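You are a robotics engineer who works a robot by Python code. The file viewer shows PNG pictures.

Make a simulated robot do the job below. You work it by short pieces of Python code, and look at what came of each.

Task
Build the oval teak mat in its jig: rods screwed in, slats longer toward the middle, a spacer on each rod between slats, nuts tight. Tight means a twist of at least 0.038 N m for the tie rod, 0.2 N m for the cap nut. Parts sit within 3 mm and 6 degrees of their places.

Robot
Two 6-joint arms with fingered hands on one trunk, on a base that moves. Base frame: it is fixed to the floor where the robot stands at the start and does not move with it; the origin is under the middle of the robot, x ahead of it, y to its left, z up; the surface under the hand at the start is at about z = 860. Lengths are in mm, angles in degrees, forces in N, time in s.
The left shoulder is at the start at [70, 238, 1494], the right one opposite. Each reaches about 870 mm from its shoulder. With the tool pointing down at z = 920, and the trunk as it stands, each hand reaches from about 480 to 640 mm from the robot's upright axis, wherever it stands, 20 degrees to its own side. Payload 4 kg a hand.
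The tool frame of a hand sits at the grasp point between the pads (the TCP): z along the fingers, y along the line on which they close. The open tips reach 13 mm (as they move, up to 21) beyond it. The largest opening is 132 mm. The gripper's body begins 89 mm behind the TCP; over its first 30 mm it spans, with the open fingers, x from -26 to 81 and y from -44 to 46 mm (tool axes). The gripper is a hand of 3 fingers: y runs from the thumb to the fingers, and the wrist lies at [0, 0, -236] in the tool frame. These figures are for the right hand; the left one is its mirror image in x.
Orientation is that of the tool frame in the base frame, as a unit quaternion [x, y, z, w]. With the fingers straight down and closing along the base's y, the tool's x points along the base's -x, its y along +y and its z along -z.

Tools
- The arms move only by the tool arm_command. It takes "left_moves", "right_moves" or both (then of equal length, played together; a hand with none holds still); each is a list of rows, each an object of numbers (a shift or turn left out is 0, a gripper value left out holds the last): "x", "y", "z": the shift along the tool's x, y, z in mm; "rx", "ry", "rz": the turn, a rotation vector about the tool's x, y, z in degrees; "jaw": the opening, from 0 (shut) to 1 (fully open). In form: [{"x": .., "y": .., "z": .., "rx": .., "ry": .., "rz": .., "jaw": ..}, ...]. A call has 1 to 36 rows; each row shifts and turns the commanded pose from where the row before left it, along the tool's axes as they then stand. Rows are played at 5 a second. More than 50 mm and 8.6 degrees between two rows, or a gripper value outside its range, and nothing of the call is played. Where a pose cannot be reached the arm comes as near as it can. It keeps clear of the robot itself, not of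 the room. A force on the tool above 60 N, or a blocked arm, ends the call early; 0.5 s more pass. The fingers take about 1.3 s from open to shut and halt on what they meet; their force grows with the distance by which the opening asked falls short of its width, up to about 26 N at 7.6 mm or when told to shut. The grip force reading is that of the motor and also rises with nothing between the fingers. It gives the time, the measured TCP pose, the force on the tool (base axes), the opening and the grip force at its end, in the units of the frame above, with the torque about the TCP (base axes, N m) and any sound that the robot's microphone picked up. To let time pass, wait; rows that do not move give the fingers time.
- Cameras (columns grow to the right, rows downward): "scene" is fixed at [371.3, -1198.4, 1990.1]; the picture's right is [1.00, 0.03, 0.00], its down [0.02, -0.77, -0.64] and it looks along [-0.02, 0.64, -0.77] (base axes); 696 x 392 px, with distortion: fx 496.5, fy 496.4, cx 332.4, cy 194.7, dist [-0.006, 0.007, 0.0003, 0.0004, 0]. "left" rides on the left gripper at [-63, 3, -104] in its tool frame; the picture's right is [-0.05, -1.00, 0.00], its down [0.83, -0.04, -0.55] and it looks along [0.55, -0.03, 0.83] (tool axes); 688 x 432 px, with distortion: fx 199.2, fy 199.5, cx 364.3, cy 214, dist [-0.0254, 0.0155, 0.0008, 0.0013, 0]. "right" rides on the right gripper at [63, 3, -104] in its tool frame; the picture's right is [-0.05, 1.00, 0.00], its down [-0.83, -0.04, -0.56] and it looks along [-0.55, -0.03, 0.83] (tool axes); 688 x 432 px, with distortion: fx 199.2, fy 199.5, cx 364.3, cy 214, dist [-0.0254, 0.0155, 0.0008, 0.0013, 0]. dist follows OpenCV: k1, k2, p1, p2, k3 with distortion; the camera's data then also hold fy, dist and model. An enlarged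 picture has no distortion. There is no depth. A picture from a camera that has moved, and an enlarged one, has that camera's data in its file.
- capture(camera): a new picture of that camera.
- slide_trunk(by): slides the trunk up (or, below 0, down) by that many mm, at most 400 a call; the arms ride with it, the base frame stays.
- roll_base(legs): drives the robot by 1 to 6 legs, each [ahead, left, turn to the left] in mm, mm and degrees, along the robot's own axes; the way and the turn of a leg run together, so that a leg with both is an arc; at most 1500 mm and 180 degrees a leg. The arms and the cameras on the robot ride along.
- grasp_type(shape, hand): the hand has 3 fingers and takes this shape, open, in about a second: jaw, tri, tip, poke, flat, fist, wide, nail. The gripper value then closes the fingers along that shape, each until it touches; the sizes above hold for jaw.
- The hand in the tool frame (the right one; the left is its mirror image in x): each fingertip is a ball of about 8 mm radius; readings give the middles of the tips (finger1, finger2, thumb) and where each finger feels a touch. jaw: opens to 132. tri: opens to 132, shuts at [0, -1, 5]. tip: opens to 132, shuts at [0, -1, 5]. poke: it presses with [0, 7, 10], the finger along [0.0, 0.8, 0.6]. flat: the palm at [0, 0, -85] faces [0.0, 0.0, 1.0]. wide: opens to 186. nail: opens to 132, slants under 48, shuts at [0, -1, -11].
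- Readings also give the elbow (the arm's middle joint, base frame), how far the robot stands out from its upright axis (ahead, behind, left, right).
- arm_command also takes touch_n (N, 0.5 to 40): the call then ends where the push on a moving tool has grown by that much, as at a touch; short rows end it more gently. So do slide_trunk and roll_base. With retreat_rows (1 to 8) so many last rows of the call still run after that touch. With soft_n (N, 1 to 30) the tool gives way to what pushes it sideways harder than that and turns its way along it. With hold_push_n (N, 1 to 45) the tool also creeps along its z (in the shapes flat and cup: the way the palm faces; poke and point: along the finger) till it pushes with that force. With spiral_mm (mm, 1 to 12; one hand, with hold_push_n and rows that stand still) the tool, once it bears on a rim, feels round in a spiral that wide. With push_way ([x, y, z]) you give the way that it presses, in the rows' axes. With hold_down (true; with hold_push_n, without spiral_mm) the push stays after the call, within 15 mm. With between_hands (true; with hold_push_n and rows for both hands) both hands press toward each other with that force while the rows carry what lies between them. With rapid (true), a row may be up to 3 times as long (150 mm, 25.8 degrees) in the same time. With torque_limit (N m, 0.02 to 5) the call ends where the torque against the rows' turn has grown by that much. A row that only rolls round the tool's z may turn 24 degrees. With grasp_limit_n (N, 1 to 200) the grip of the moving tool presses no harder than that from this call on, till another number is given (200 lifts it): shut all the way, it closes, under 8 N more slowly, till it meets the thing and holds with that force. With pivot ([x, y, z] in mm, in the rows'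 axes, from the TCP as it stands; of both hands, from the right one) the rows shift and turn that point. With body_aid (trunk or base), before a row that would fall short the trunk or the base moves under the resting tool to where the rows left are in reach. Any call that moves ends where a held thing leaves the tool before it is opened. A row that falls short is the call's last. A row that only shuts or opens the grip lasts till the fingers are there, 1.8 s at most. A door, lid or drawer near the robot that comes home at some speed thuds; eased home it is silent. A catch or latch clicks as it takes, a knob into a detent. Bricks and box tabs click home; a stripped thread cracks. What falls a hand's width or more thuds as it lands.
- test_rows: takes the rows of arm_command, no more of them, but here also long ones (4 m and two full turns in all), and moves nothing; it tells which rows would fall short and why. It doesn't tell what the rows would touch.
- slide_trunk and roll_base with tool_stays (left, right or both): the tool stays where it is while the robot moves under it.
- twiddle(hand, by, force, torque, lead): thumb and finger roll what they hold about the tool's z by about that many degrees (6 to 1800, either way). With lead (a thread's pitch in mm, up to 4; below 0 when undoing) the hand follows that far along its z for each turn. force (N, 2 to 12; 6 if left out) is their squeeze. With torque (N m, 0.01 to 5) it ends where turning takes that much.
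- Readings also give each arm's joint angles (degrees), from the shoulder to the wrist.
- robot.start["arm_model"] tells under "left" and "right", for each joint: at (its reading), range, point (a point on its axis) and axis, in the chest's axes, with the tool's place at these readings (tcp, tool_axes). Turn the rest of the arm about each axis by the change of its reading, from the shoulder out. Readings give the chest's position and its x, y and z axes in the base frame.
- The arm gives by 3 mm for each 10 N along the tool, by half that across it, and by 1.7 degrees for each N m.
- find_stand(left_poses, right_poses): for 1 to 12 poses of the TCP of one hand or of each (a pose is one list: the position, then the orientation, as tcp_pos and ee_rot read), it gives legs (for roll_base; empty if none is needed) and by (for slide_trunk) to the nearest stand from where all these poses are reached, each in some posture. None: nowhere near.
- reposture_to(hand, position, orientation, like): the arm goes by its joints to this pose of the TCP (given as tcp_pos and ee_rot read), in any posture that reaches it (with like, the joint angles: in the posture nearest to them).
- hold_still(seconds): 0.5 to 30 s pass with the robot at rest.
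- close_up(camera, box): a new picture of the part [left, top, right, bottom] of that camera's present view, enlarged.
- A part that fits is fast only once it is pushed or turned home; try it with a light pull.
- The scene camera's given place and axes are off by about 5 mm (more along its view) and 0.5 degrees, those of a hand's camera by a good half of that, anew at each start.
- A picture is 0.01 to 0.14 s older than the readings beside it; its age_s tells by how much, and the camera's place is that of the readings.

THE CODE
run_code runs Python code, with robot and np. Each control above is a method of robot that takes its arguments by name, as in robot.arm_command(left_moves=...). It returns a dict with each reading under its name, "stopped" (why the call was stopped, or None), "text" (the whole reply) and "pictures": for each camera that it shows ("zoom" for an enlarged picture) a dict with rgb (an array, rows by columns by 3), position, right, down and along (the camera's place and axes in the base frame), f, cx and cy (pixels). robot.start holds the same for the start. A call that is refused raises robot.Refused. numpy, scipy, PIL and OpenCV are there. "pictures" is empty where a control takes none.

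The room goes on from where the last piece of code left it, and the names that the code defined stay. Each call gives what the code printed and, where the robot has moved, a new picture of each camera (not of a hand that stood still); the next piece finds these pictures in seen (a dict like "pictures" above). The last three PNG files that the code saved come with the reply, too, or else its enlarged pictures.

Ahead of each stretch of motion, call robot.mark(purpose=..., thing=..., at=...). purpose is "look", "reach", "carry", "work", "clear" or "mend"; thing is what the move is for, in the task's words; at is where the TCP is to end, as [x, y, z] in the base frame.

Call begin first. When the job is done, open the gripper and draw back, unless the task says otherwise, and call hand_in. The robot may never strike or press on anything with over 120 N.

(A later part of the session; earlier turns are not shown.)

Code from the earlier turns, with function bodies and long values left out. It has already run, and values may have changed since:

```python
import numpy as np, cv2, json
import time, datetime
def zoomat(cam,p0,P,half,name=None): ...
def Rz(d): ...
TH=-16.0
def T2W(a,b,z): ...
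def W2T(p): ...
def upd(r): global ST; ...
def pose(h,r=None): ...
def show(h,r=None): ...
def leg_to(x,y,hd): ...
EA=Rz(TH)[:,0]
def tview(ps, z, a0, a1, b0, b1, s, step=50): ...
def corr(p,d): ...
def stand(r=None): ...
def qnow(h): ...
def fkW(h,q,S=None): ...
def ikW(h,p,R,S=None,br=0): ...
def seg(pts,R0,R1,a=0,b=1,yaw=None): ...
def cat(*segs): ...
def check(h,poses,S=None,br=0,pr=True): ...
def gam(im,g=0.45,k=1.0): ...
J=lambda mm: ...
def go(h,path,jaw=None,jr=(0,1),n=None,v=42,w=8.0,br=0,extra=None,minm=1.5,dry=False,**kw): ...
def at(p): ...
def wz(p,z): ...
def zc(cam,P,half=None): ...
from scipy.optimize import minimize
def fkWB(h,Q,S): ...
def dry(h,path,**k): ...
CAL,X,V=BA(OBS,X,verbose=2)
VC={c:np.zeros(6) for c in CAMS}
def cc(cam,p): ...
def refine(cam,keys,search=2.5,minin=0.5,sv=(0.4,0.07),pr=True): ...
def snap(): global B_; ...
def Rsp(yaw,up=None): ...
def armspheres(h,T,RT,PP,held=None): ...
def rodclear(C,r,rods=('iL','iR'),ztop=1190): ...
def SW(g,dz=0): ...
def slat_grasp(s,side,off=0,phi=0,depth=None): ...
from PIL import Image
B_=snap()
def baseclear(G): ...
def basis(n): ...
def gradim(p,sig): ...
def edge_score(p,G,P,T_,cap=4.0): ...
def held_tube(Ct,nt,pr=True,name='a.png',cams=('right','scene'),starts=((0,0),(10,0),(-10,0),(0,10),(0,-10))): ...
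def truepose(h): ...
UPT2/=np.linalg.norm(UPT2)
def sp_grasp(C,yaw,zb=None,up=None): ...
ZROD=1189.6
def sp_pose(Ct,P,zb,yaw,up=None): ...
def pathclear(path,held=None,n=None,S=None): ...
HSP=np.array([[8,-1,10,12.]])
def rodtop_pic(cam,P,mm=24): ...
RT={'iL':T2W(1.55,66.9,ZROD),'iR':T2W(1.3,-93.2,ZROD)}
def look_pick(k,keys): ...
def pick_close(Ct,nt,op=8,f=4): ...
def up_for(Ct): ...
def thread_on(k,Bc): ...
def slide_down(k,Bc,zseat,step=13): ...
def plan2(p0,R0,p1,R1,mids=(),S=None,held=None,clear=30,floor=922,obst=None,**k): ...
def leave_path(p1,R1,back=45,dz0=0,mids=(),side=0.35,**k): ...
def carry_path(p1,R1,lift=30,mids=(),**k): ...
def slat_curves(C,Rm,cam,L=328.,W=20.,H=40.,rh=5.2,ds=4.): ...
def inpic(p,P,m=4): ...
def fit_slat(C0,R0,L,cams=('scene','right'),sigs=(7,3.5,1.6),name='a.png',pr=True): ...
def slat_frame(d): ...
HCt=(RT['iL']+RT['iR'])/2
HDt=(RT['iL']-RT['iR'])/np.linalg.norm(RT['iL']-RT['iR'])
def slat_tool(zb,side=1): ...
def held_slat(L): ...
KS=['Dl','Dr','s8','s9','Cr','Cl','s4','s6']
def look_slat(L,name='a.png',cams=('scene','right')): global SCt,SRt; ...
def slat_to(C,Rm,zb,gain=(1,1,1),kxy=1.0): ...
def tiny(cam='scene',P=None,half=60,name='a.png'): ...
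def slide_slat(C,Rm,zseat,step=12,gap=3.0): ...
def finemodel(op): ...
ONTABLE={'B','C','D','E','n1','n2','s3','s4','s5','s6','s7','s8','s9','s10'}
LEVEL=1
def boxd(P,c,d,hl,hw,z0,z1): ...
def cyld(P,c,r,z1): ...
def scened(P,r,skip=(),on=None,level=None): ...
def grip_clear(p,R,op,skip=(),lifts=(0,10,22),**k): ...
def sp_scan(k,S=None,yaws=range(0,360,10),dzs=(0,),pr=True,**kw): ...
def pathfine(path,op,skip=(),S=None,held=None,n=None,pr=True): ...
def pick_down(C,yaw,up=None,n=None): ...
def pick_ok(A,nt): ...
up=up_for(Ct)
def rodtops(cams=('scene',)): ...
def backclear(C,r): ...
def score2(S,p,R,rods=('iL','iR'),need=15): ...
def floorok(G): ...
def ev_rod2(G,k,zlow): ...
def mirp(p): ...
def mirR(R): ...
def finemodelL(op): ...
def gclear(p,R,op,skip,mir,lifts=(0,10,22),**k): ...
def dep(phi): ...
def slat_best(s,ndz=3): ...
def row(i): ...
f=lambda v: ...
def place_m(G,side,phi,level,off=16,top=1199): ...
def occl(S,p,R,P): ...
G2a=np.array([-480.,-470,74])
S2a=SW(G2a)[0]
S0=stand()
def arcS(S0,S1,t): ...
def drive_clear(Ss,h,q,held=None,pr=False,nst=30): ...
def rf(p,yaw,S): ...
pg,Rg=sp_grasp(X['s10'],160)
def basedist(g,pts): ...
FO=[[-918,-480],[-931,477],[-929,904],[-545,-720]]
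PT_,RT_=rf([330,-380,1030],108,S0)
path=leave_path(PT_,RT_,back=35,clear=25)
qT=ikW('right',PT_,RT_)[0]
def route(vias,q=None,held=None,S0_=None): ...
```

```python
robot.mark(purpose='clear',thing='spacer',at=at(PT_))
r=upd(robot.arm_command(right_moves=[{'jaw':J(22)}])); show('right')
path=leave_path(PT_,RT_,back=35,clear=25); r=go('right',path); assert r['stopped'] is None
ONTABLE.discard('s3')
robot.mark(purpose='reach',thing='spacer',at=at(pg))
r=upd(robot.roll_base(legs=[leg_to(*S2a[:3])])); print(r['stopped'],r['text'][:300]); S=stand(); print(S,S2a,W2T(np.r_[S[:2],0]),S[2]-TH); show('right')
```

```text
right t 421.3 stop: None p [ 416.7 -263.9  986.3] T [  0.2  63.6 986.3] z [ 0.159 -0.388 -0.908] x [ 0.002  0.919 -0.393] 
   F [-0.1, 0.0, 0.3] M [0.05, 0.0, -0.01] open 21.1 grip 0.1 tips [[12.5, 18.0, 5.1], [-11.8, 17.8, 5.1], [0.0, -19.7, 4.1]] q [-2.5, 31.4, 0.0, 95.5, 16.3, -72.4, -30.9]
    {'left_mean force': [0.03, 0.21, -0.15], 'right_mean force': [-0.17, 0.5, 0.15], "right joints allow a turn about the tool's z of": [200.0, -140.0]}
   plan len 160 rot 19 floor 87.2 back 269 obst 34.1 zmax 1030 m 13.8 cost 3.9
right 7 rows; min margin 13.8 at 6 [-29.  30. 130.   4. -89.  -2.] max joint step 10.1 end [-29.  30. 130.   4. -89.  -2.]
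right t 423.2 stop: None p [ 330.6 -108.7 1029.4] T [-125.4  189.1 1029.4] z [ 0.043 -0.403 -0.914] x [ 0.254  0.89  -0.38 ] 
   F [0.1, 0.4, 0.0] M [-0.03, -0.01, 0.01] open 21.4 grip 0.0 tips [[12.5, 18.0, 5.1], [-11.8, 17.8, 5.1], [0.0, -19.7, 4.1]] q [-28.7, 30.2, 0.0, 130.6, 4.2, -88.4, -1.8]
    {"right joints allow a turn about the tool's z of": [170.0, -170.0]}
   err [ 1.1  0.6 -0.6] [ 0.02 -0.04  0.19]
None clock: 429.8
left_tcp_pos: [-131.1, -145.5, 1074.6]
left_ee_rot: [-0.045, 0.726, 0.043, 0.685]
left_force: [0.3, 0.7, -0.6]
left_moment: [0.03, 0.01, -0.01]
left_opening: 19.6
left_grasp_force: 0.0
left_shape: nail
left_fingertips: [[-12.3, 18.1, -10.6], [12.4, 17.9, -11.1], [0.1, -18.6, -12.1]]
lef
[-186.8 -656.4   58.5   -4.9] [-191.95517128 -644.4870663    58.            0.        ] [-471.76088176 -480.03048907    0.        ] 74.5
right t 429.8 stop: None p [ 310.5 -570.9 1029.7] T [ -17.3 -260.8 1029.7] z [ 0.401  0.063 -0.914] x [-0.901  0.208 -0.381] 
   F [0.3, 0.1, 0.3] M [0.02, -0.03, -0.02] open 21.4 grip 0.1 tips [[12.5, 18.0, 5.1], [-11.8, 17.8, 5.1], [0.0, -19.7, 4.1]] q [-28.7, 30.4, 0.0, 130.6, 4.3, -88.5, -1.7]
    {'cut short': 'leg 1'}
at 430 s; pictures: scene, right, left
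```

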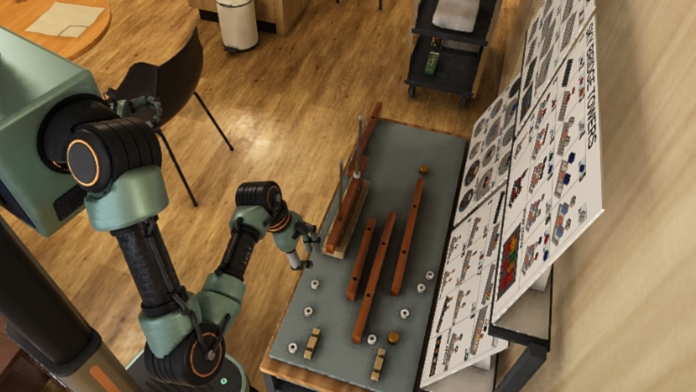

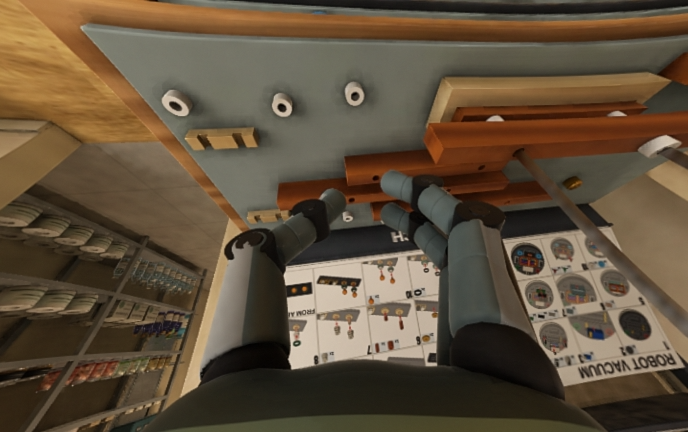

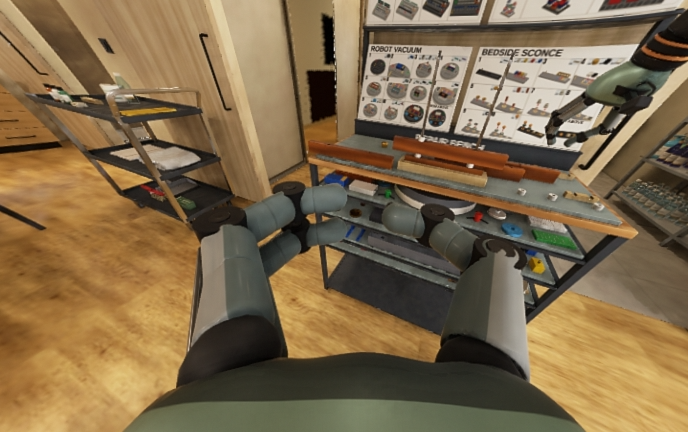

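```python
print(r['text'][-1200:])
snap(); refine('scene',KS); refine('right',['s8','s9','s10','Dr','Dl','Cr','Cl'],search=4)
refine('left',['s8','s9','s10'],search=5)
Image.fromarray(np.hstack([cv2.resize(zc('left',P_,h)['rgb'],(688,432)) for P_,h in((wz(HCt,950),80),(wz(HCt,1170),57))])).save('a.png')
```

```text
clock: 429.8
left_tcp_pos: [-131.1, -145.5, 1074.6]
left_ee_rot: [-0.045, 0.726, 0.043, 0.685]
left_force: [0.3, 0.7, -0.6]
left_moment: [0.03, 0.01, -0.01]
left_opening: 19.6
left_grasp_force: 0.0
left_shape: nail
left_fingertips: [[-12.3, 18.1, -10.6], [12.4, 17.9, -11.1], [0.1, -18.6, -12.1]]
left_joint angles: [-15.6, 27.2, 0.0, 88.4, 126.4, -53.2, -19.2]
left_elbow: [-501.5, -436.5, 1204.0]
right_tcp_pos: [310.5, -570.9, 1029.7]
right_ee_rot: [0.096, 0.974, 0.052, 0.201]
right_force: [0.3, 0.1, 0.3]
right_moment: [0.02, -0.03, -0.02]
right_opening: 21.4
right_grasp_force: 0.1
right_shape: tip
right_fingertips: [[12.5, 18.0, 5.1], [-11.8, 17.8, 5.1], [0.0, -19.7, 4.1]]
right_joint angles: [-28.7, 30.4, 0.0, 130.6, 4.3, -88.5, -1.7]
right_elbow: [134.7, -891.8, 1232.6]
trunk travel left (down, up): [-936.0, 4.0]
robot x, y, heading: [-186.8, -656.4, 58.5]
stands out: [495.0, 269.0, 460.0, 472.0]
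chest position: [-184.4, -651.5, 1489.5]
chest axes: [[0.5189, 0.8548, -0.0015], [-0.8548, 0.5189, -0.0007], [0.0002, 0.0016, 1.0]]
cut short: leg 1
scene [('Dl', [0.0, -0.0]), ('Dr', [0.0, 0.1]), ('s8', [-0.0, 0.0]), ('s9', [0.0, -0.1]), ('Cr', [-0.0, -0.0]), ('Cl', [0.1, -0.1]), ('s4', [0.1, -0.1]), ('s6', [0.0, -0.1])] -> [ 0.01  0.04  0.1   0.   -0.   -0.01] res 1.1
right [('s8', [-1.5, -1.6]), ('s9', [-1.7, -1.6]), ('s10', [-1.8, -1.3]), ('Dr', [-1.5, -1.7]), ('Dl', [-0.9, -1.4]), ('Cr', [-1.6, -1.8]), ('Cl', [-1.2, -1.5])] -> [ 1.57  0.53  1.36 -0.04  0.02 -0.11] res 1.3
left [('s8', [3.5, -0.2]), ('s9', [3.7, -0.9]), ('s10', [4.3, -2.0])] -> [ 1.1   0.23  0.34 -0.03 -0.04  0.1 ] res 2.2
at 430 s; pictures: a.png
```

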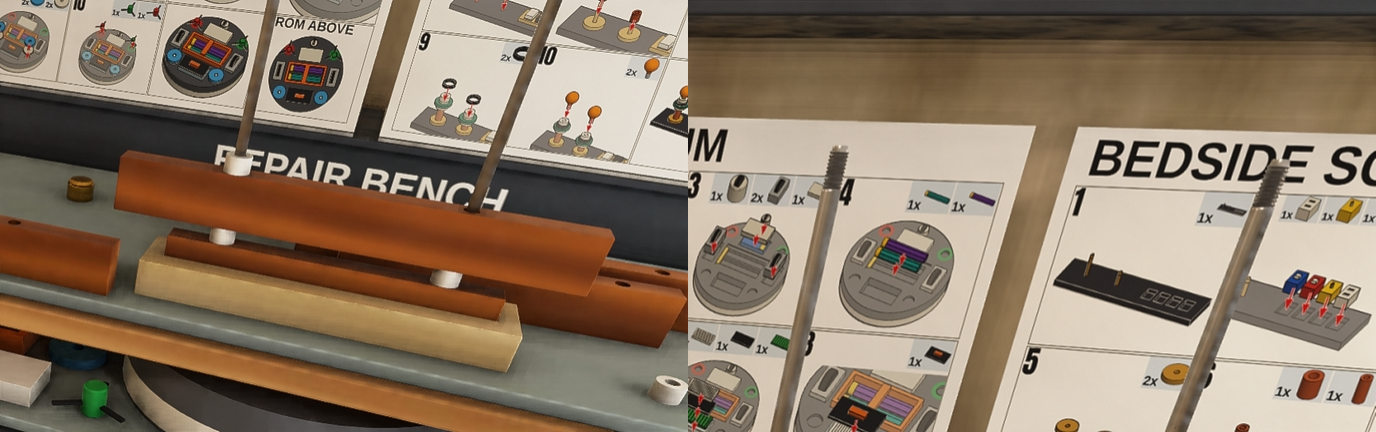

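```python
def rodscan(k,zlow,S=None,yaws=range(0,360,10),top=1201,thr=2):
    S=stand() if S is None else S; o='iL' if k=='iR' else 'iR'
    for y in yaws:
        m=min(score2(S[None],*sp_grasp(RT[k],y,z),rods=(o,),need=8)[0] for z in np.linspace(top,zlow,4))
        if m>thr: print('  ',k,y,round(m,1),ikW('right',*sp_grasp(RT[k],y,top),S)[0].round(),'occl',occl(S[None],*sp_grasp(RT[k],y,top),RT[k]).round())
sp_scan('s10',yaws=range(140,200,5)); rodscan('iR',969)
pg,Rg=sp_grasp(X['s10'],163); p0,R0=pose('right'); pb=pg+[0,0,55]
path=cat(plan2(p0,R0,pb,Rg,[],clear=40,floor=930),seg([pb,pg+[0,0,32]],Rg,Rg)); ps=pathclear(path); pathfine(path,22,('s10',)); dry('right',path)
```

```text
140 clear 1.1 rack0 [18.3]
145 clear 2.2 rack0 [16.8]
150 clear 3.4 rack0 [15.4]
155 clear 4.8 rack0 [13.9]
160 clear 6.3 rack0 [12.5]
165 clear 8.0 rack0 [11.2]
170 clear 9.7 rack0 [9.9]
175 clear 11.6 rack0 [8.6]
180 clear 11.0 rack0 [7.4]
185 clear 8.4 rack0 [6.3]
190 clear 5.9 rack0 [5.3]
195 clear 3.5 rack0 [4.3]
   iR 200 2.2 [  16.   32.  123.   27. -113.  -39.] occl [44.]
   iR 210 7.5 [  14.   38.  123.   37. -107.  -44.] occl [29.]
   iR 220 12.8 [  13.   43.  122.   45. -102.  -51.] occl [14.]
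   iR 230 17.3 [ 12.  47. 120.  52. -98. -60.] occl [0.]
   iR 240 16.0 [ 12.  50. 117.  58. -95. -70.] occl [-13.]
   iR 250 15.6 [ 13.  51. 114.  63. -94. -81.] occl [-25.]
   iR 260 15.8 [ 15.  50. 111.  67. -96. -92.] occl [-33.]
   iR 270 15.8 [  18.   49.  107.   69.  -99. -103.] occl [-24.]
   iR 280 11.3 [  21.   46.  104.   70. -104. -115.] occl [-13.]
   iR 290 6.1 [  24.   44.  100.   70. -109. -126.] occl [-10.]
   plan len 184 rot 4 floor 8.4 back 274 obst 119.7 zmax 1030 m 6.6 cost 4.4
right 7 rows; min margin 8.2 at 5 [-58.  42. 121.  -4. -57.  23.] max joint step 7.3 end [-56.  38. 118.  -4. -55.  19.]
rod clear [125. 152. 186. 221. 256. 270. 270.]
tcp [[-16, -275, 1022], [-11, -338, 989], [-5, -408, 952], [-3, -423, 921]]
stack:80 stack:82 stack:85 stack:89 stack:92 stack:96 stack:100 stack:104 s9:102 rack0:98 rack0:93 rack0:88 rack0:84 rack0:81 rack0:77 rack0:74 rack0:71 rack0:67 rack0:64 rack0:61 rack0:57 rack0:54 rack0:51 rack0:48 rack0:44 rack0:41 rack0:35 rack0:29 rack0:25 rack0:24
every row is in reach
at 430 s; pictures: scene
```

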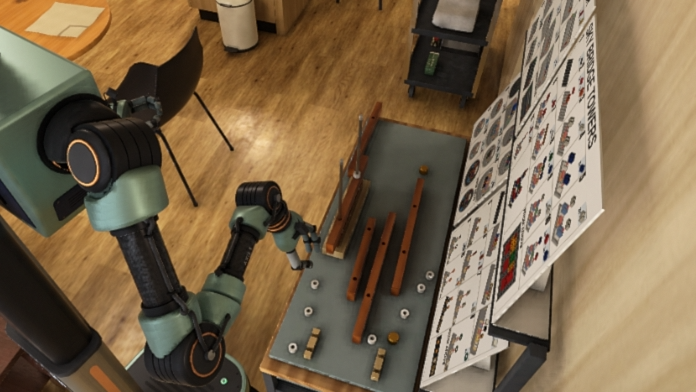

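```python
robot.mark(purpose='reach',thing='spacer',at=at(pg))
go('right',path,v=34,extra=[{}])
C=look_pick('s10',['s10','s9','s7','Dr','Cr']); pt,Rt=truepose('right'); print(W2T(pt),W2T(pg))
Image.fromarray(gam(tview([zc('right',T2W(15,-410,885),130)],894,-30,70,-470,-350,6,10),0.8)).save('b.png')
```

```text
right 9 rows; min margin 7.4 at 6 [-59.  44. 124.  -3. -59.  25.] max joint step 5.5 end [-56.  38. 118.  -4. -55.  19.]
right t 432.6 stop: None p [ 280.  -728.3  921.8] T [  -3.2 -420.5  921.8] z [ 0.403  0.033 -0.915] x [-0.885  0.27  -0.38 ] 
   F [-0.6, 0.0, 0.5] M [-0.01, 0.01, 0.03] open 21.4 grip 0.1 tips [[12.5, 18.0, 5.1], [-11.8, 17.8, 5.1], [0.0, -19.7, 4.1]] q [-56.5, 38.5, 0.0, 118.9, -4.6, -55.3, 20.2]
    {"right joints allow a turn about the tool's z of": [150.0, -190.0]}
   err [0.1 2.2 0.5] [-0.13 -0.01 -0.02]
right [('s10', [-1.7, 0.4]), ('s9', [-1.8, -0.1]), ('Dr', [-2.1, -0.3])] -> [-0.11  1.15  0.6  -0.02 -0.09 -0.02] res 0.5
s10 [  -7.21 -421.86  884.46] [-0.05  0.03  9.53  4.72 11.85] 3.16
[  -3.2138535  -421.90607762  922.37112213] [  -3.34894364 -422.63491671  889.28635918]
at 433 s; pictures: scene, right, a.png, b.png
```

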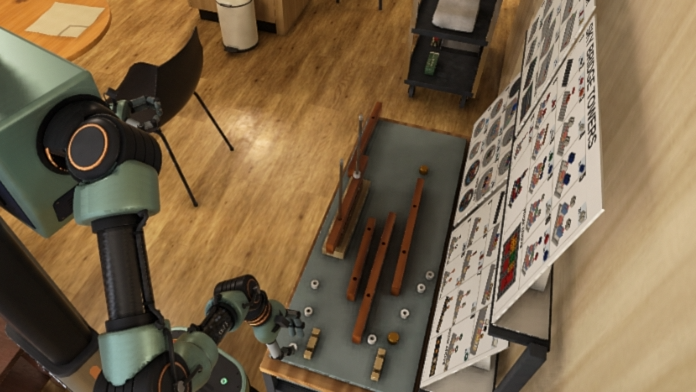

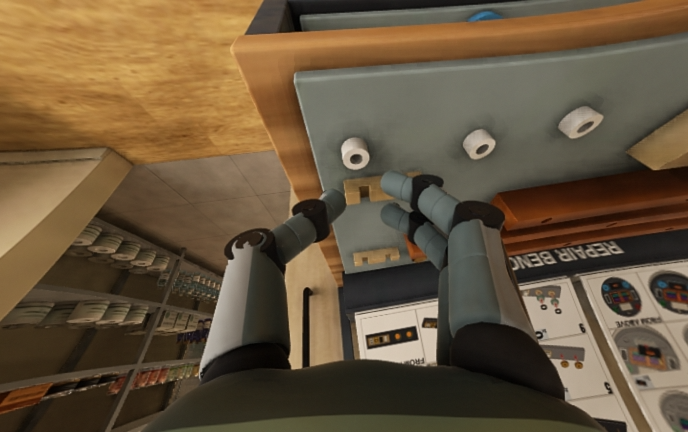

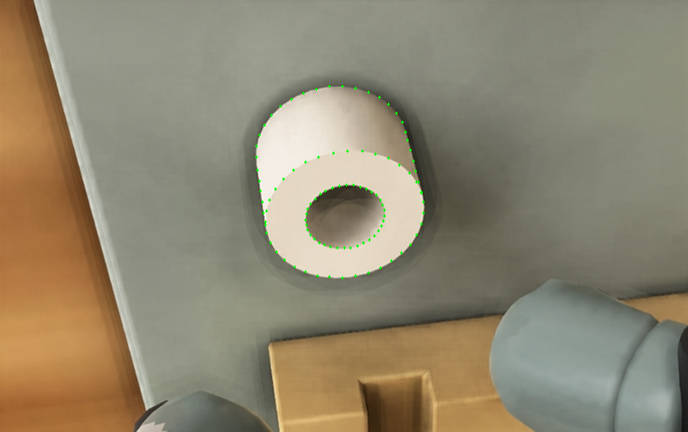

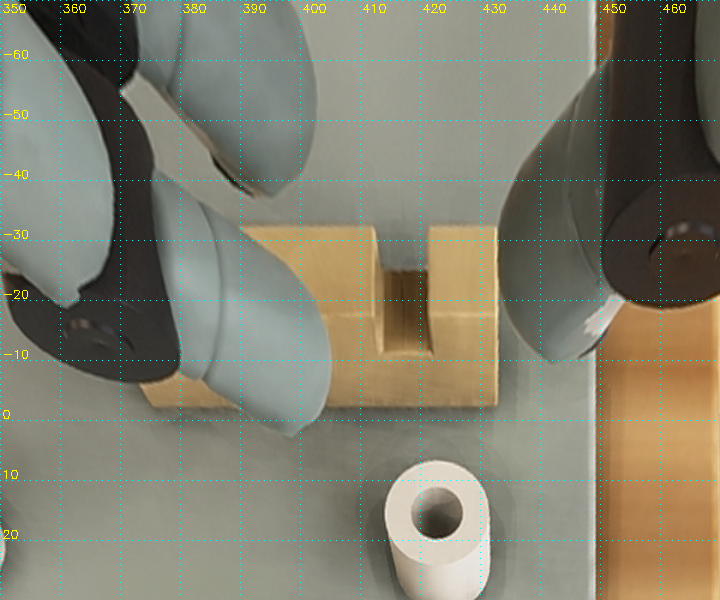

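```python
Ct,nt,A=pick_down(C,163)
if pick_ok(A,nt): Ct,nt=pick_close(Ct,nt)
```

```text
right 6 rows; min margin 10.6 at 0 [-55.  38. 118.  -4. -55.  19.] max joint step 1.7 end [-52.  32. 111.  -6. -51.  14.]
right t 434.3 stop: None p [ 280.2 -730.8  889.8] T [  -2.3 -422.8  889.8] z [ 0.404  0.037 -0.914] x [-0.885  0.269 -0.38 ] 
   F [2.6, -1.6, 5.9] M [-0.14, 0.0, 0.04] open 22.0 grip 0.1 tips [[12.5, 18.0, 5.1], [-11.8, 17.8, 5.1], [0.5, -18.7, 4.3]] q [-52.4, 32.0, 0.0, 111.9, -6.2, -51.0, 14.5]
    {'left_mean force': [-0.04, -0.02, -0.04], 'right_mean force': [2.23, -1.96, 6.19], 'right_touch': [None, None, [5.2, -21.8, 14.0]], "right joints allow a turn about the tool's z of": [150.0, -180.0]}
top [  -8.57 -422.47  884.42] n [-0.002 -0.     1.   ] sc 3.11 tool [6.94 0.66 3.6 ] [-0.379  0.141 -0.914] tilt 0.1
grip point in tool [7.51 0.45 4.98] off [1.51 0.45 0.38] high by 0.85 F [2.23, -1.96, 6.19]
right t 435.5 stop: None p [ 280.2 -730.7  889.5] T [  -2.4 -422.7  889.5] z [ 0.402  0.037 -0.915] x [-0.885  0.271 -0.378] 
   F [0.2, -1.3, 3.8] M [-0.05, 0.01, 0.03] open 15.1 grip 4.0 tips [[11.4, 13.3, 4.3], [-11.6, 12.3, 3.8], [0.1, -16.1, 3.2]] q [-52.4, 31.9, 0.0, 111.8, -6.1, -51.0, 14.5]
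    {'left_mean force': [-0.1, -0.1, 0.01], 'right_mean force': [1.17, -2.86, 5.99], 'right_touch': [[11.1, 8.7, 8.1], None, [5.2, -13.8, 9.2]], "right joints allow a turn about the tool's z of": [150.0, -180.0]}
top [  -7.28 -423.31  883.91] n [-0.011  0.024  1.   ] sc 2.55 tool [ 4.96 -0.81  3.34] [-0.368  0.164 -0.915] tilt 1.5
  tip height over top -0.9  from axis 15.5
  tip height over top 7.8  from axis 19.6
  tip height over top -0.6  from axis 16.0
at 436 s; pictures: scene, right, a.png
```

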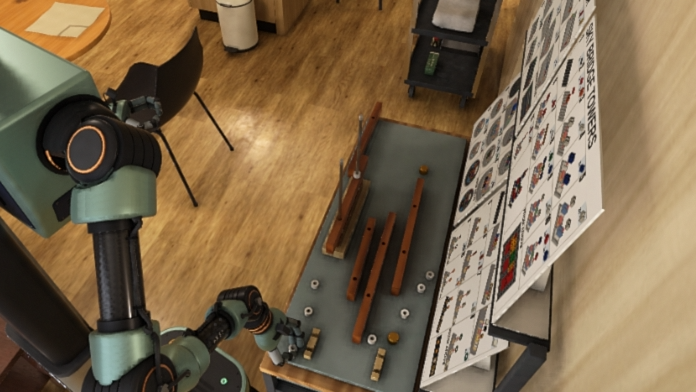

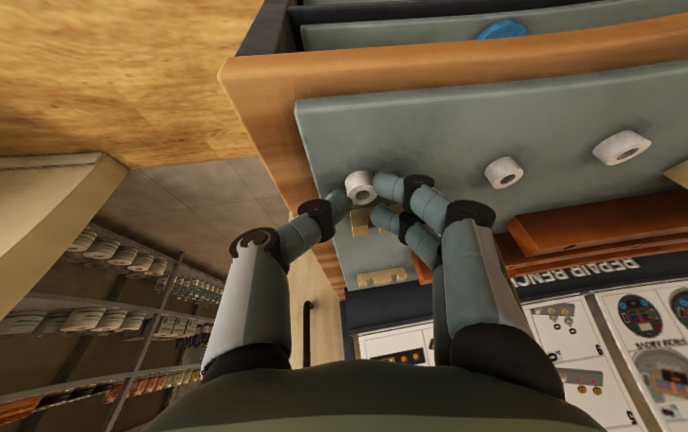

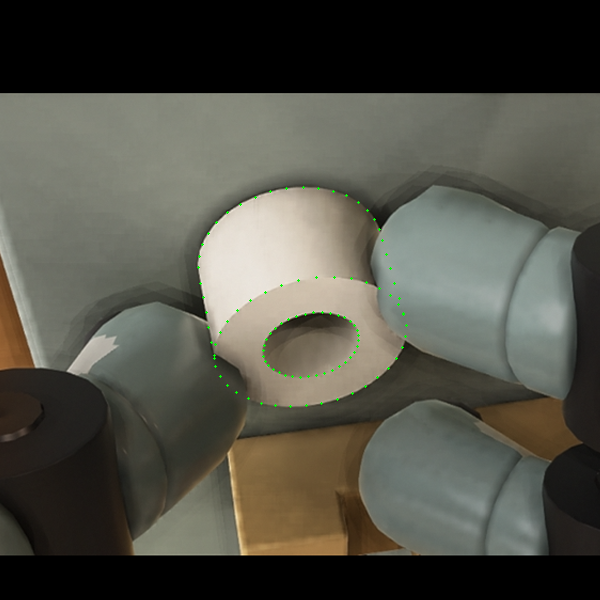

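```python
def sp_carry(k,yaw,zseat,skip,lift=35,mids=(),run=True,hov=11,v=40,clear=30):
    global up
    up=up_for(Ct); print('up',up.round(3),'off %.1f deg'%np.degrees(np.arccos(up@nt)))
    p1,R1=sp_pose(Ct,RT[k],ZROD+hov,yaw,up)
    path=carry_path(p1,R1,lift=lift,mids=mids,held=HSP,clear=clear,ends=(0.08,0.8)); ps=pathclear(path,HSP); pathfine(path,12,skip); assert dry('right',path)
    q,m=check('right',[(p1-[0,0,t],R1) for t in np.linspace(0,ZROD+hov-zseat,20)]); assert m.min()>1.5
    robot.mark(purpose='carry',thing='spacer',at=at(sp_pose(Ct,RT[k],zseat,yaw,up)[0]))
    return path
ONTABLE.discard('s10')
path=sp_carry('iR',218,968.7,(),lift=28,mids=[T2W(-20,-220,1150)])
```

```text
up [-0.392  0.16  -0.906] off 1.5 deg
   plan len 481 rot 63 floor 34.6 back 248 obst 29.2 zmax 1225 m 5.0 cost 11.4
   plan len 481 rot 63 floor 34.6 back 248 obst 29.2 zmax 1225 m 5.0 cost 11.4
right 15 rows; min margin 5.0 at 7 [-28.  67. 139.  33. -91.   2.] max joint step 10.3 end [  12.   44.  122.   45. -100.  -49.]
rod clear [271. 263. 245. 225. 201. 173. 145. 119.  98.  82.  66.  54.  28.   6.  -1.]
tcp [[-2, -423, 905], [-2, -399, 969], [-5, -355, 1032], [0, -298, 1084], [1, -247, 1141], [-3, -199, 1201], [0, -128, 1225], [3, -90, 1218]]
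rack0:7 rack0:16 rack0:28 rack0:42 rack0:57 rack0:73 rack0:88 rack0:103 rack0:117 rack0:130 rack0:143 stack:150 stack:147 stack:146 stack:147 stack:150 stack:156 stack:164 stack:174 stack:186 stack:198 stack:210 stack:221 stack:231 stack:237 stack:241 stack:241 stack:239 stack:236 stack:235
every row is in reach
right 20 rows; min margin 15.0 at 0 [  12.   44.  122.   45. -100.  -49.] max joint step 2.0 end [ -3.  24.  99.  24. -70. -68.]
at 436 s; pictures: scene
```

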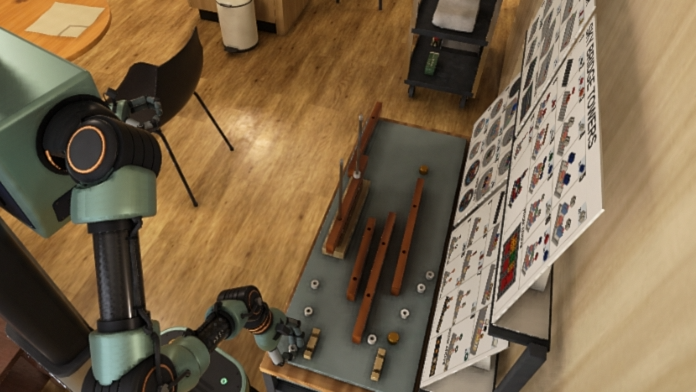

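```python
go('right',path,v=38,extra=[{}])
KH=['s8','s9','Dr','Cr','Br','s6','s7','s4','s5','Dl','Cl','Bl']
def rods_left(dbg=False):
    """turn the left camera's pose so that the two rods and the base slat fit"""
    VC['left']=np.zeros(6); ps=[zoomat('left',cc('left',B_['left']),P_,57) for P_ in(wz(HCt,1150),wz(HCt,1030),wz(HCt,930))]; c=cc('left',ps[0])['position']; P=[];T_=[]
    for k in('iL','iR'):
        n=np.cross(RT[k]-c,[0,0,1.]); n/=np.linalg.norm(n); zs=np.arange(916.7+52*LEVEL+16,1170,3.)
        for s in(1,-1): P+=[wz(RT[k],z)+n*4*s for z in zs]; T_+=[[0,0,1.]]*len(zs)
    for x in np.arange(-115,116,4.):
        for z in(916.7,916.7+52*LEVEL-40,916.7+52*LEVEL): P.append(wz(HCt,z)+HDt*x-np.cross(HDt,[0,0,1.])*10); T_.append(HDt)
    P=np.array(P); T_=np.array(T_); z=np.zeros(3)
    for s in(3,1.3):
        GG=[gradim(p,s) for p in ps]; ks=[inpic(cc('left',p),P,10) for p in ps]
        f=lambda z:-sum(edge_score(corr(p,CAL['left']+np.r_[0,0,0,z*0.05]),G,P[k],T_[k]).sum() for p,G,k in zip(ps,GG,ks) if k.any())/sum(k.sum() for k in ks)
        o=minimize(f,z,method='Nelder-Mead',options=dict(xatol=.01,initial_simplex=z+np.vstack([np.zeros(3),0.4*s*np.eye(3)]))); z=o.x
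    VC['left']=np.r_[0,0,0,z*0.05]; print('left cam turn',(z*0.05).round(3),'sc %.2f'%-o.fun)
def look_sp(k,name='a.png',cams=('right','scene','left')):
    global Ct,nt
    snap(); refine('scene',KS,pr=False); refine('right',KH,pr=True)
    if 'left' in cams: rods_left()
    Ct,nt,C,n_=held_tube(Ct,nt,starts=((0,0),),name=name,cams=cams); Bc=C-12*n_; e=Rz(-TH)@(Bc-RT[k]); print('bottom - rod top',e.round(2)); return Bc
Bc=look_sp('iR')
Image.fromarray(np.hstack([rodtop_pic(c,RT['iR'],30) for c in('right','scene','left')])).save('b.png')
```

```text
right 16 rows; min margin 5.0 at 7 [-32.  66. 139.  30. -89.   5.] max joint step 9.7 end [  12.   44.  122.   45. -100.  -49.]
right t 439.9 stop: None p [ 374.8 -414.  1218.5] T [   1.3  -92.2 1218.5] z [ 0.201  0.374 -0.905] x [-0.727 -0.562 -0.394] 
   F [-0.6, 0.7, -0.3] M [0.01, -0.02, 0.02] open 12.8 grip 3.0 tips [[11.7, 14.6, 5.2], [-12.1, 11.3, 3.9], [0.4, -15.8, 3.8]] q [11.1, 45.4, 0.0, 124.1, 45.6, -99.7, -46.7]
    {'right_touch': [[9.1, 7.9, 5.2], None, [2.8, -8.4, 5.1]], "right joints allow a turn about the tool's z of": [220.0, -120.0]}
   err [-1.7 -1.8  0.8] [ 0.04 -0.12 -0.31]
right [('Br', [0.3, -0.0]), ('s6', [0.1, 0.5]), ('s4', [0.3, 0.1]), ('s5', [0.1, 0.3]), ('Dl', [0.6, -0.0]), ('Cl', [0.5, 0.0]), ('Bl', [0.4, -0.4])] -> [ 0.76  0.52 -1.07  0.03  0.01 -0.01] res 1.1
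left cam turn [0.052 0.065 0.027] sc 2.97
top [  -1.68  -93.22 1212.88] n [-0.017 -0.009  1.   ] sc 2.23 tool [ 4.98 -0.42  3.75] [-0.379  0.166 -0.91 ] tilt 1.1
bottom - rod top [-2.78  0.08 11.28]
at 440 s; pictures: scene, right, a.png, b.png
```

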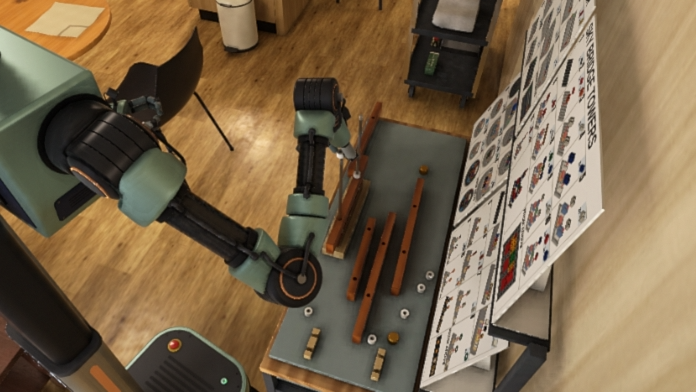

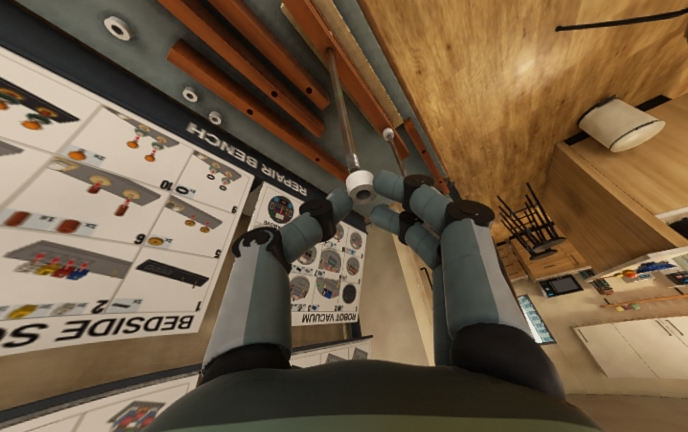

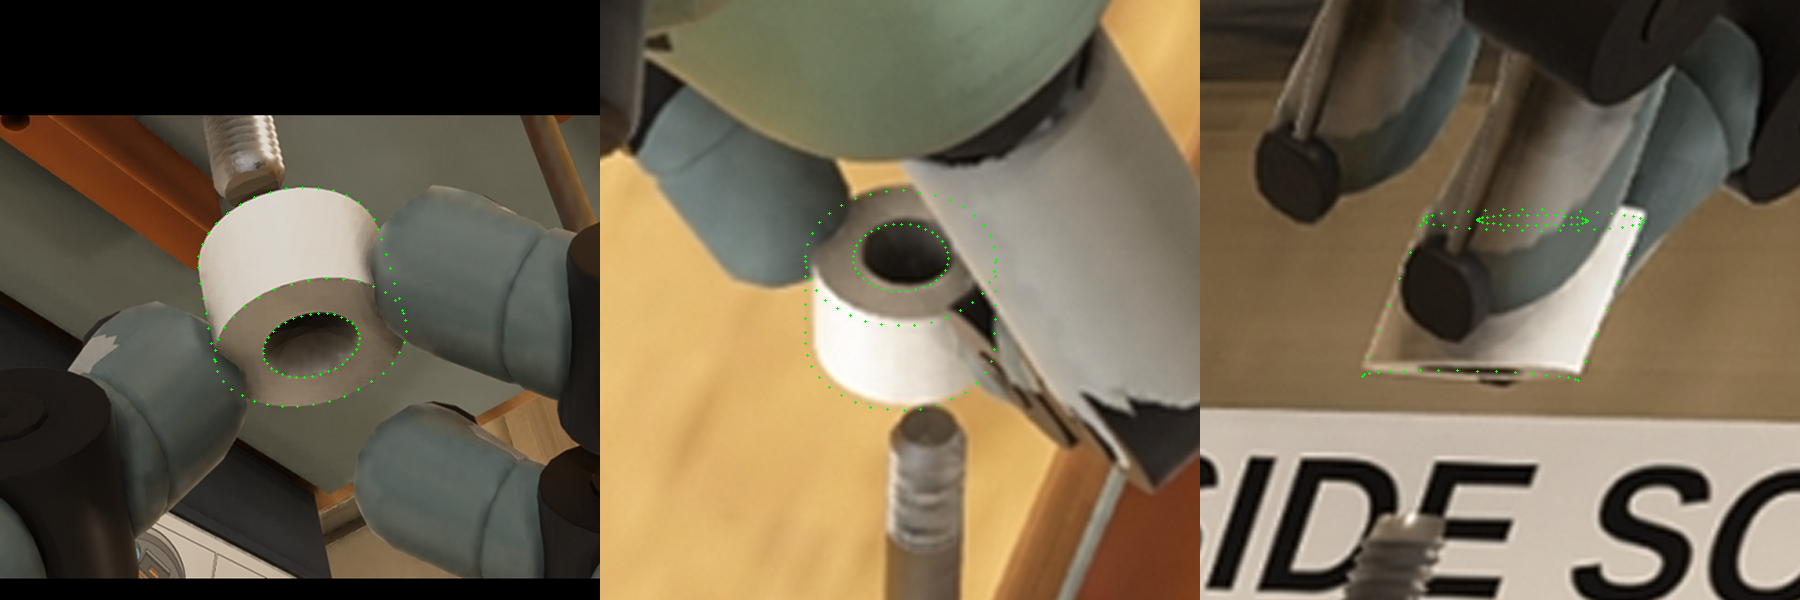

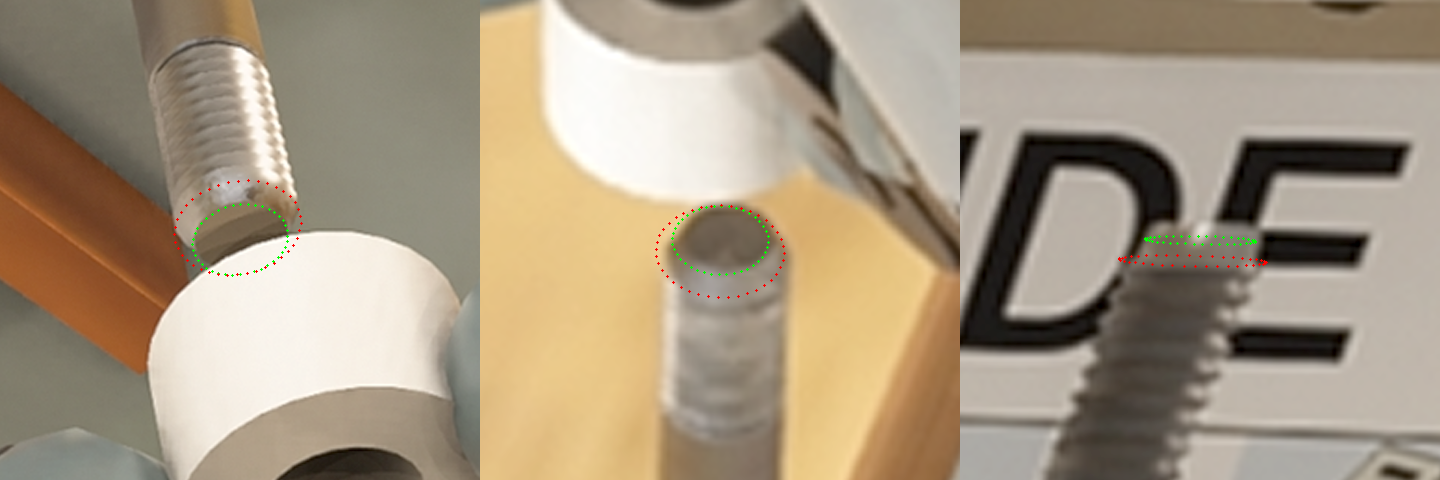

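```python
def sp_finish(k,Bc,zseat):
    global Ct,nt
    Bc,ok=thread_on(k,Bc); print(ok)
    if ok:
        slide_down(k,Bc,zseat-1.0)
        snap(); refine('scene',KS,pr=False); refine('right',KH,pr=False); rods_left(); Ct,nt,C,n_=held_tube(Ct,nt,starts=((0,0),),cams=('right','left')); print('above seat %.1f'%(C[2]-12-zseat)); return C[2]-12-zseat
gap=sp_finish('iR',Bc,968.7)
```

```text
right t 440.6 stop: None p [ 378.6 -412.2 1208.3] T [   4.4  -89.4 1208.3] z [ 0.203  0.374 -0.905] x [-0.727 -0.562 -0.395] 
   F [0.3, 0.6, -0.2] M [0.01, 0.0, -0.02] open 12.8 grip 3.2 tips [[11.7, 14.6, 5.2], [-12.1, 11.3, 3.9], [0.4, -15.8, 3.8]] q [9.6, 46.2, 0.0, 123.3, 45.6, -97.6, -47.1]
    {'right_touch': [[9.2, 8.4, 5.4], None, [2.2, -8.7, 4.0]], "right joints allow a turn about the tool's z of": [220.0, -120.0]}
right [('Br', [-1.2, -0.5]), ('s6', [-1.6, -0.6]), ('s4', [-1.3, -0.7]), ('s5', [-1.6, -0.6]), ('Dl', [-1.0, -0.4]), ('Cl', [-1.1, -0.5]), ('Bl', [-0.9, -0.6])] -> [-0.38  0.2   0.58 -0.03  0.03 -0.13] res 1.1
left cam turn [0.056 0.067 0.029] sc 2.97
top [   2.66  -94.16 1204.44] n [-0.018 -0.01   1.   ] sc 2.36 tool [ 5.04 -0.44  3.68] [-0.378  0.166 -0.911] tilt 1.1
bottom - rod top [ 1.57 -0.85  2.84]
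right t 442.0 stop: None p [ 376.6 -413.7 1194.5] T [   2.9  -91.4 1194.5] z [ 0.201  0.374 -0.905] x [-0.727 -0.562 -0.394] 
   F [0.1, -0.6, -0.2] M [0.0, -0.01, 0.0] open 12.8 grip 3.1 tips [[11.7, 14.6, 5.2], [-12.1, 11.3, 3.9], [0.4, -15.8, 3.8]] q [7.8, 44.4, 0.0, 122.8, 43.3, -96.2, -48.2]
    {'right_touch': [[8.8, 7.9, 5.6], None, [3.2, -8.7, 3.7]], "right joints allow a turn about the tool's z of": [220.0, -120.0]}
right [('Br', [0.3, -0.7]), ('s6', [0.2, -0.5]), ('s4', [0.5, -0.7]), ('s5', [0.4, -0.5]), ('Dl', [0.5, -0.7]), ('Cl', [0.5, -0.6]), ('Bl', [0.4, -1.0])] -> [ 0.61  0.37 -0.34  0.    0.06  0.01] res 1.2
left cam turn [0.037 0.067 0.026] sc 2.96
top [   0.77  -93.54 1188.94] n [-0.021 -0.01   1.   ] sc 2.41 tool [ 5.07 -0.42  3.58] [-0.375  0.169 -0.911] tilt 1.3
bottom - rod top [ -0.28  -0.23 -12.65]
True
right 20 rows; min margin 17.6 at 0 [  9.  43. 122.  42. -97. -50.] max joint step 1.7 end [ -3.  24. 100.  24. -71. -67.]
right t 446.2 stop: None p [ 377.7 -413.9  986.1] T [  4.  -91.3 986.1] z [ 0.203  0.374 -0.905] x [-0.727 -0.562 -0.395] 
   F [-0.3, 0.4, -0.3] M [0.03, 0.0, -0.02] open 12.2 grip 3.2 tips [[11.7, 14.6, 5.2], [-12.1, 11.3, 3.9], [0.4, -15.8, 3.8]] q [-4.1, 24.9, 0.0, 100.5, 24.2, -70.1, -66.6]
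    {'right_touch': [[9.1, 7.9, 5.1], None, [2.8, -8.7, 4.2]], "right joints allow a turn about the tool's z of": [240.0, -100.0]}
left cam turn [0.06  0.053 0.052] sc 2.84
top [  1.57 -93.37 980.73] n [-0.018 -0.012  1.   ] sc 2.28 tool [ 4.59 -0.27  4.13] [-0.375  0.165 -0.912] tilt 1.2
above seat 0.0
at 446 s; pictures: scene, right, a.png
```

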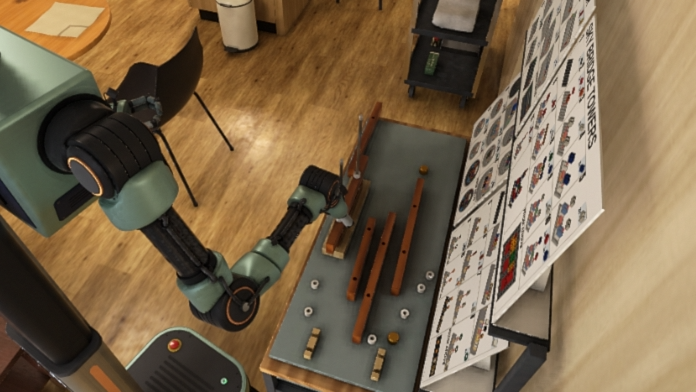

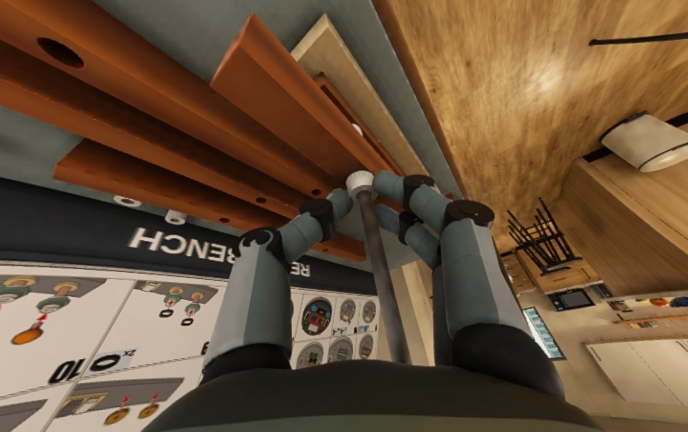

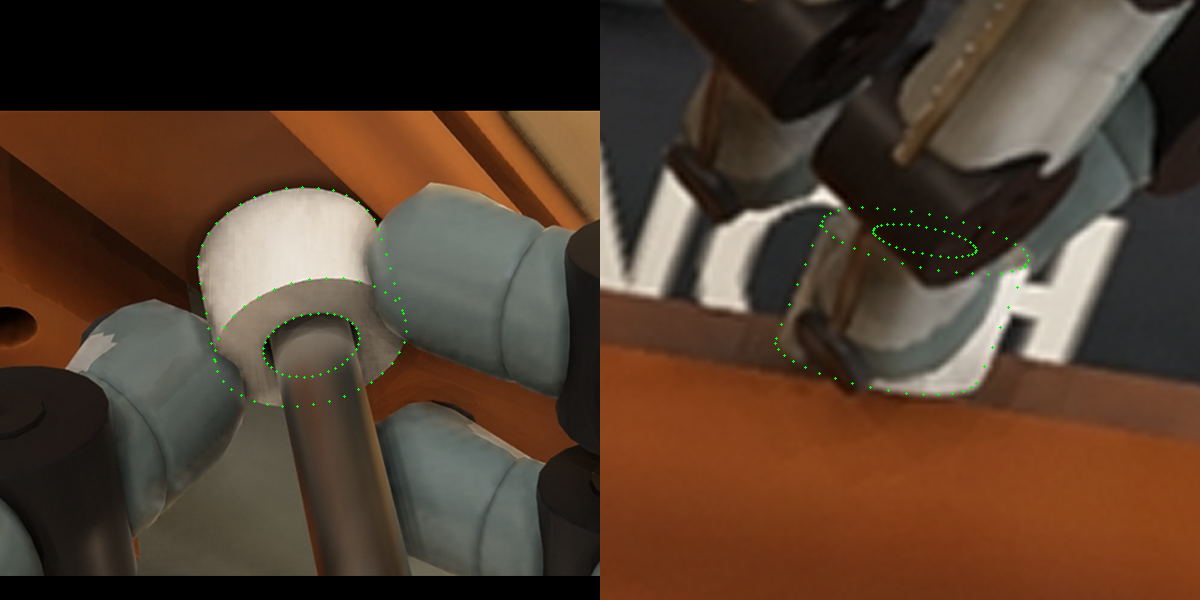

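```python
aa,bb,pp=np.meshgrid(np.arange(-520,-395,10),np.arange(-480,-325,10),np.arange(76,94,1.5),indexing='ij'); GF=np.c_[aa.ravel(),bb.ravel(),pp.ravel()].astype(float)
GF=GF[(baseclear(GF)>60)&floorok(GF)]; print(len(GF)); t0=time.time()
m12=place_m(GF,1,-12,2); k=m12>3.5; GF=GF[k]; m12=m12[k]; m8=place_m(GF,1,-8,2); k=m8>3; GF=GF[k]; m12=m12[k]; m8=m8[k]; SF=SW(GF); print(len(GF))
def rod_m(SF,k,ys,zlow=1020,top=1199):
    o='iL' if k=='iR' else 'iR'; return np.array([np.min([score2(SF,*sp_grasp(RT[k],y,z),rods=(o,),need=8) for z in np.linspace(top,zlow,3)],0) for y in ys])
YR=(0,10,130,135,140,145,150,155,160,165,170,290,300,310,320,330,340,350); mR=rod_m(SF,'iR',YR); YL=(190,195,200,205); mL=rod_m(SF,'iL',YL)
pB=np.array([score2(SW(GF,dz),*slat_grasp('B',1,16,-10,10)) for dz in(0,-80,-140,-200)]); pC=score2(SF,*slat_grasp('C',1,16,-12,10)); p4=np.max([score2(SF,*sp_grasp(X['s4'],y)) for y in(165,175)],0)
t=np.min([m12,m8+0.5,mR.max(0),mL.max(0),pB.max(0),pC,p4],0); print(time.time()-t0)
for i in np.argsort(-t)[:20]: print(GF[i],'%.1f'%t[i],'pl %.1f %.1f'%(m12[i],m8[i]),'iR %.1f %d'%(mR[:,i].max(),YR[mR[:,i].argmax()]),'iL %.1f %d'%(mL[:,i].max(),YL[mL[:,i].argmax()]),np.maximum(pB[:,i],-9).round(),pC[i].round(),p4[i].round())
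```

```text
2368
239
3.1766393184661865
[-440. -470.   91.] 5.3 pl 7.6 7.0 iR 5.3 155 iL 10.7 205 [-9. 10. 14. 11.] 14.0 15.0
[-460.  -460.    89.5] 5.1 pl 7.9 6.6 iR 5.1 150 iL 11.5 200 [-9.  5. 14. 12.] 14.0 15.0
[-420. -460.   91.] 4.9 pl 6.5 8.1 iR 4.9 160 iL 9.6 205 [-9. 16. 13.  9.] 13.0 15.0
[-430. -470.   91.] 4.9 pl 8.4 5.6 iR 4.9 160 iL 10.2 205 [-9. 12. 14. 11.] 14.0 15.0
[-430. -460.   91.] 4.9 pl 5.5 7.0 iR 4.9 155 iL 10.0 205 [-9. 14. 13. 10.] 13.0 15.0
[-500.  -470.    89.5] 4.8 pl 6.7 5.5 iR 4.9 140 iL 16.2 200 [-9. -9. -9.  8.] 15.0 5.0
[-460. -410.   85.] 4.8 pl 7.1 7.5 iR 4.8 150 iL 11.0 205 [-9. 13. 15. 12.] 14.0 15.0
[-490.  -440.    86.5] 4.7 pl 6.0 4.2 iR 5.2 145 iL 13.1 200 [-9. -9.  9. 14.] 15.0 12.0
[-410. -460.   91.] 4.7 pl 7.5 6.7 iR 4.7 165 iL 8.3 205 [ 1. 17. 13.  9.] 13.0 15.0
[-420. -470.   91.] 4.6 pl 8.2 4.2 iR 4.6 165 iL 9.4 205 [-9. 14. 14. 11.] 14.0 15.0
[-480.  -400.    83.5] 4.6 pl 7.6 6.8 iR 4.6 145 iL 12.0 205 [-9.  9. 16. 13.] 14.0 15.0
[-470. -450.   88.] 4.6 pl 7.5 5.0 iR 4.6 150 iL 11.9 205 [-9.  2. 13. 13.] 14.0 15.0
[-450. -410.   85.] 4.5 pl 7.9 6.1 iR 4.5 155 iL 9.8 205 [-9. 15. 15. 11.] 14.0 15.0
[-500. -470.   91.] 4.5 pl 5.0 5.3 iR 4.5 0 iL 15.7 195 [-9. -9. -9.  9.] 14.0 5.0
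[-450.  -460.    89.5] 4.5 pl 8.5 5.5 iR 4.5 155 iL 11.0 205 [-9.  8. 15. 12.] 14.0 15.0
[-500. -440.   88.] 4.4 pl 5.1 5.5 iR 4.4 0 iL 15.4 200 [-9. -9.  6. 13.] 14.0 9.0
[-510. -410.   85.] 4.4 pl 5.0 5.3 iR 4.4 0 iL 15.4 200 [-9. -9.  8. 13.] 14.0 10.0
[-460.  -450.    89.5] 4.4 pl 5.0 6.1 iR 4.4 145 iL 12.4 200 [-9.  8. 14. 11.] 13.0 15.0
[-510. -380.   82.] 4.3 pl 5.2 5.5 iR 4.3 0 iL 15.6 200 [-9. -2. 12. 13.] 15.0 12.0
[-480. -450.   88.] 4.3 pl 8.0 5.8 iR 4.3 145 iL 13.1 200 [-9. -9. 10. 13.] 14.0 13.0
at 446 s; pictures: none, as the robot has not moved
```

```python
G2b=np.array([-441.,-466,90.7]); S2b=SW(G2b)[0]; S0=stand(); S2b[3]=S0[3]
pB,RB=slat_grasp('B',1,16,-10,11); print(grip_clear(pB,RB,25,('B',)))
for dz in(-60,-80,-100): print(dz,score2(SW(G2b,dz),pB,RB),ikW('right',pB,RB,SW(G2b,dz)[0])[0].round())
hovB=pB+[0,0,30+85]
for t_ in np.linspace(0,1,5):
    S=arcS(S0,S2b,t_); q,m=ikW('right',hovB,RB,S); C_,r_=armspheres('right',*fkWB('right',q[None],S)); print('stay',round(m,1),q.round(),rodclear(C_,r_).min().round(),backclear(C_,r_).min().round())
for da in(0,-20,-40):
    qh=ikW('right',hovB+EA*da,RB,S2b)[0]; Ph,Rh=fkW('right',qh,S0); print(da,W2T(Ph).round(),drive_clear([S0,S2b],'right',qh).round())
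print(drive_clear([S0,S2b],'left',qnow('left')).round(),leg_to(*S2b[:3]))
```

```text
(np.float64(9.713129521036766), 'C')
-60 [5.77898737] [ 29.  45.  30.  48. -80.  47.]
-80 [9.91379855] [ 25.  47.  38.  51. -83.  51.]
-100 [12.90527239] [ 22.  49.  44.  53. -86.  54.]
stay -99.0 [ 50.  28.  30.  25. -90.  48.] 94.0 89.0
stay -99.0 [ 52.  32.  22.  27. -86.  45.] 114.0 72.0
stay 2.9 [ 47.  37.  24.  32. -86.  45.] 116.0 63.0
stay 10.7 [ 33.  44.  39.  44. -90.  51.] 125.0 62.0
stay 15.3 [ 20.  51.  49.  56. -88.  57.] 131.0 61.0
0 [ 245. -241. 1021.] [131.   1.  94. 122.   1.]
-20 [ 225. -236. 1021.] [113.  19.  94. 122.   1.]
-40 [ 206. -230. 1021.] [ 95.  37.  94. 122.   1.]
[542. 825. 535. 122.   1.] [18.0, -28.8, 16.2]
at 446 s; pictures: none, as the robot has not moved
```

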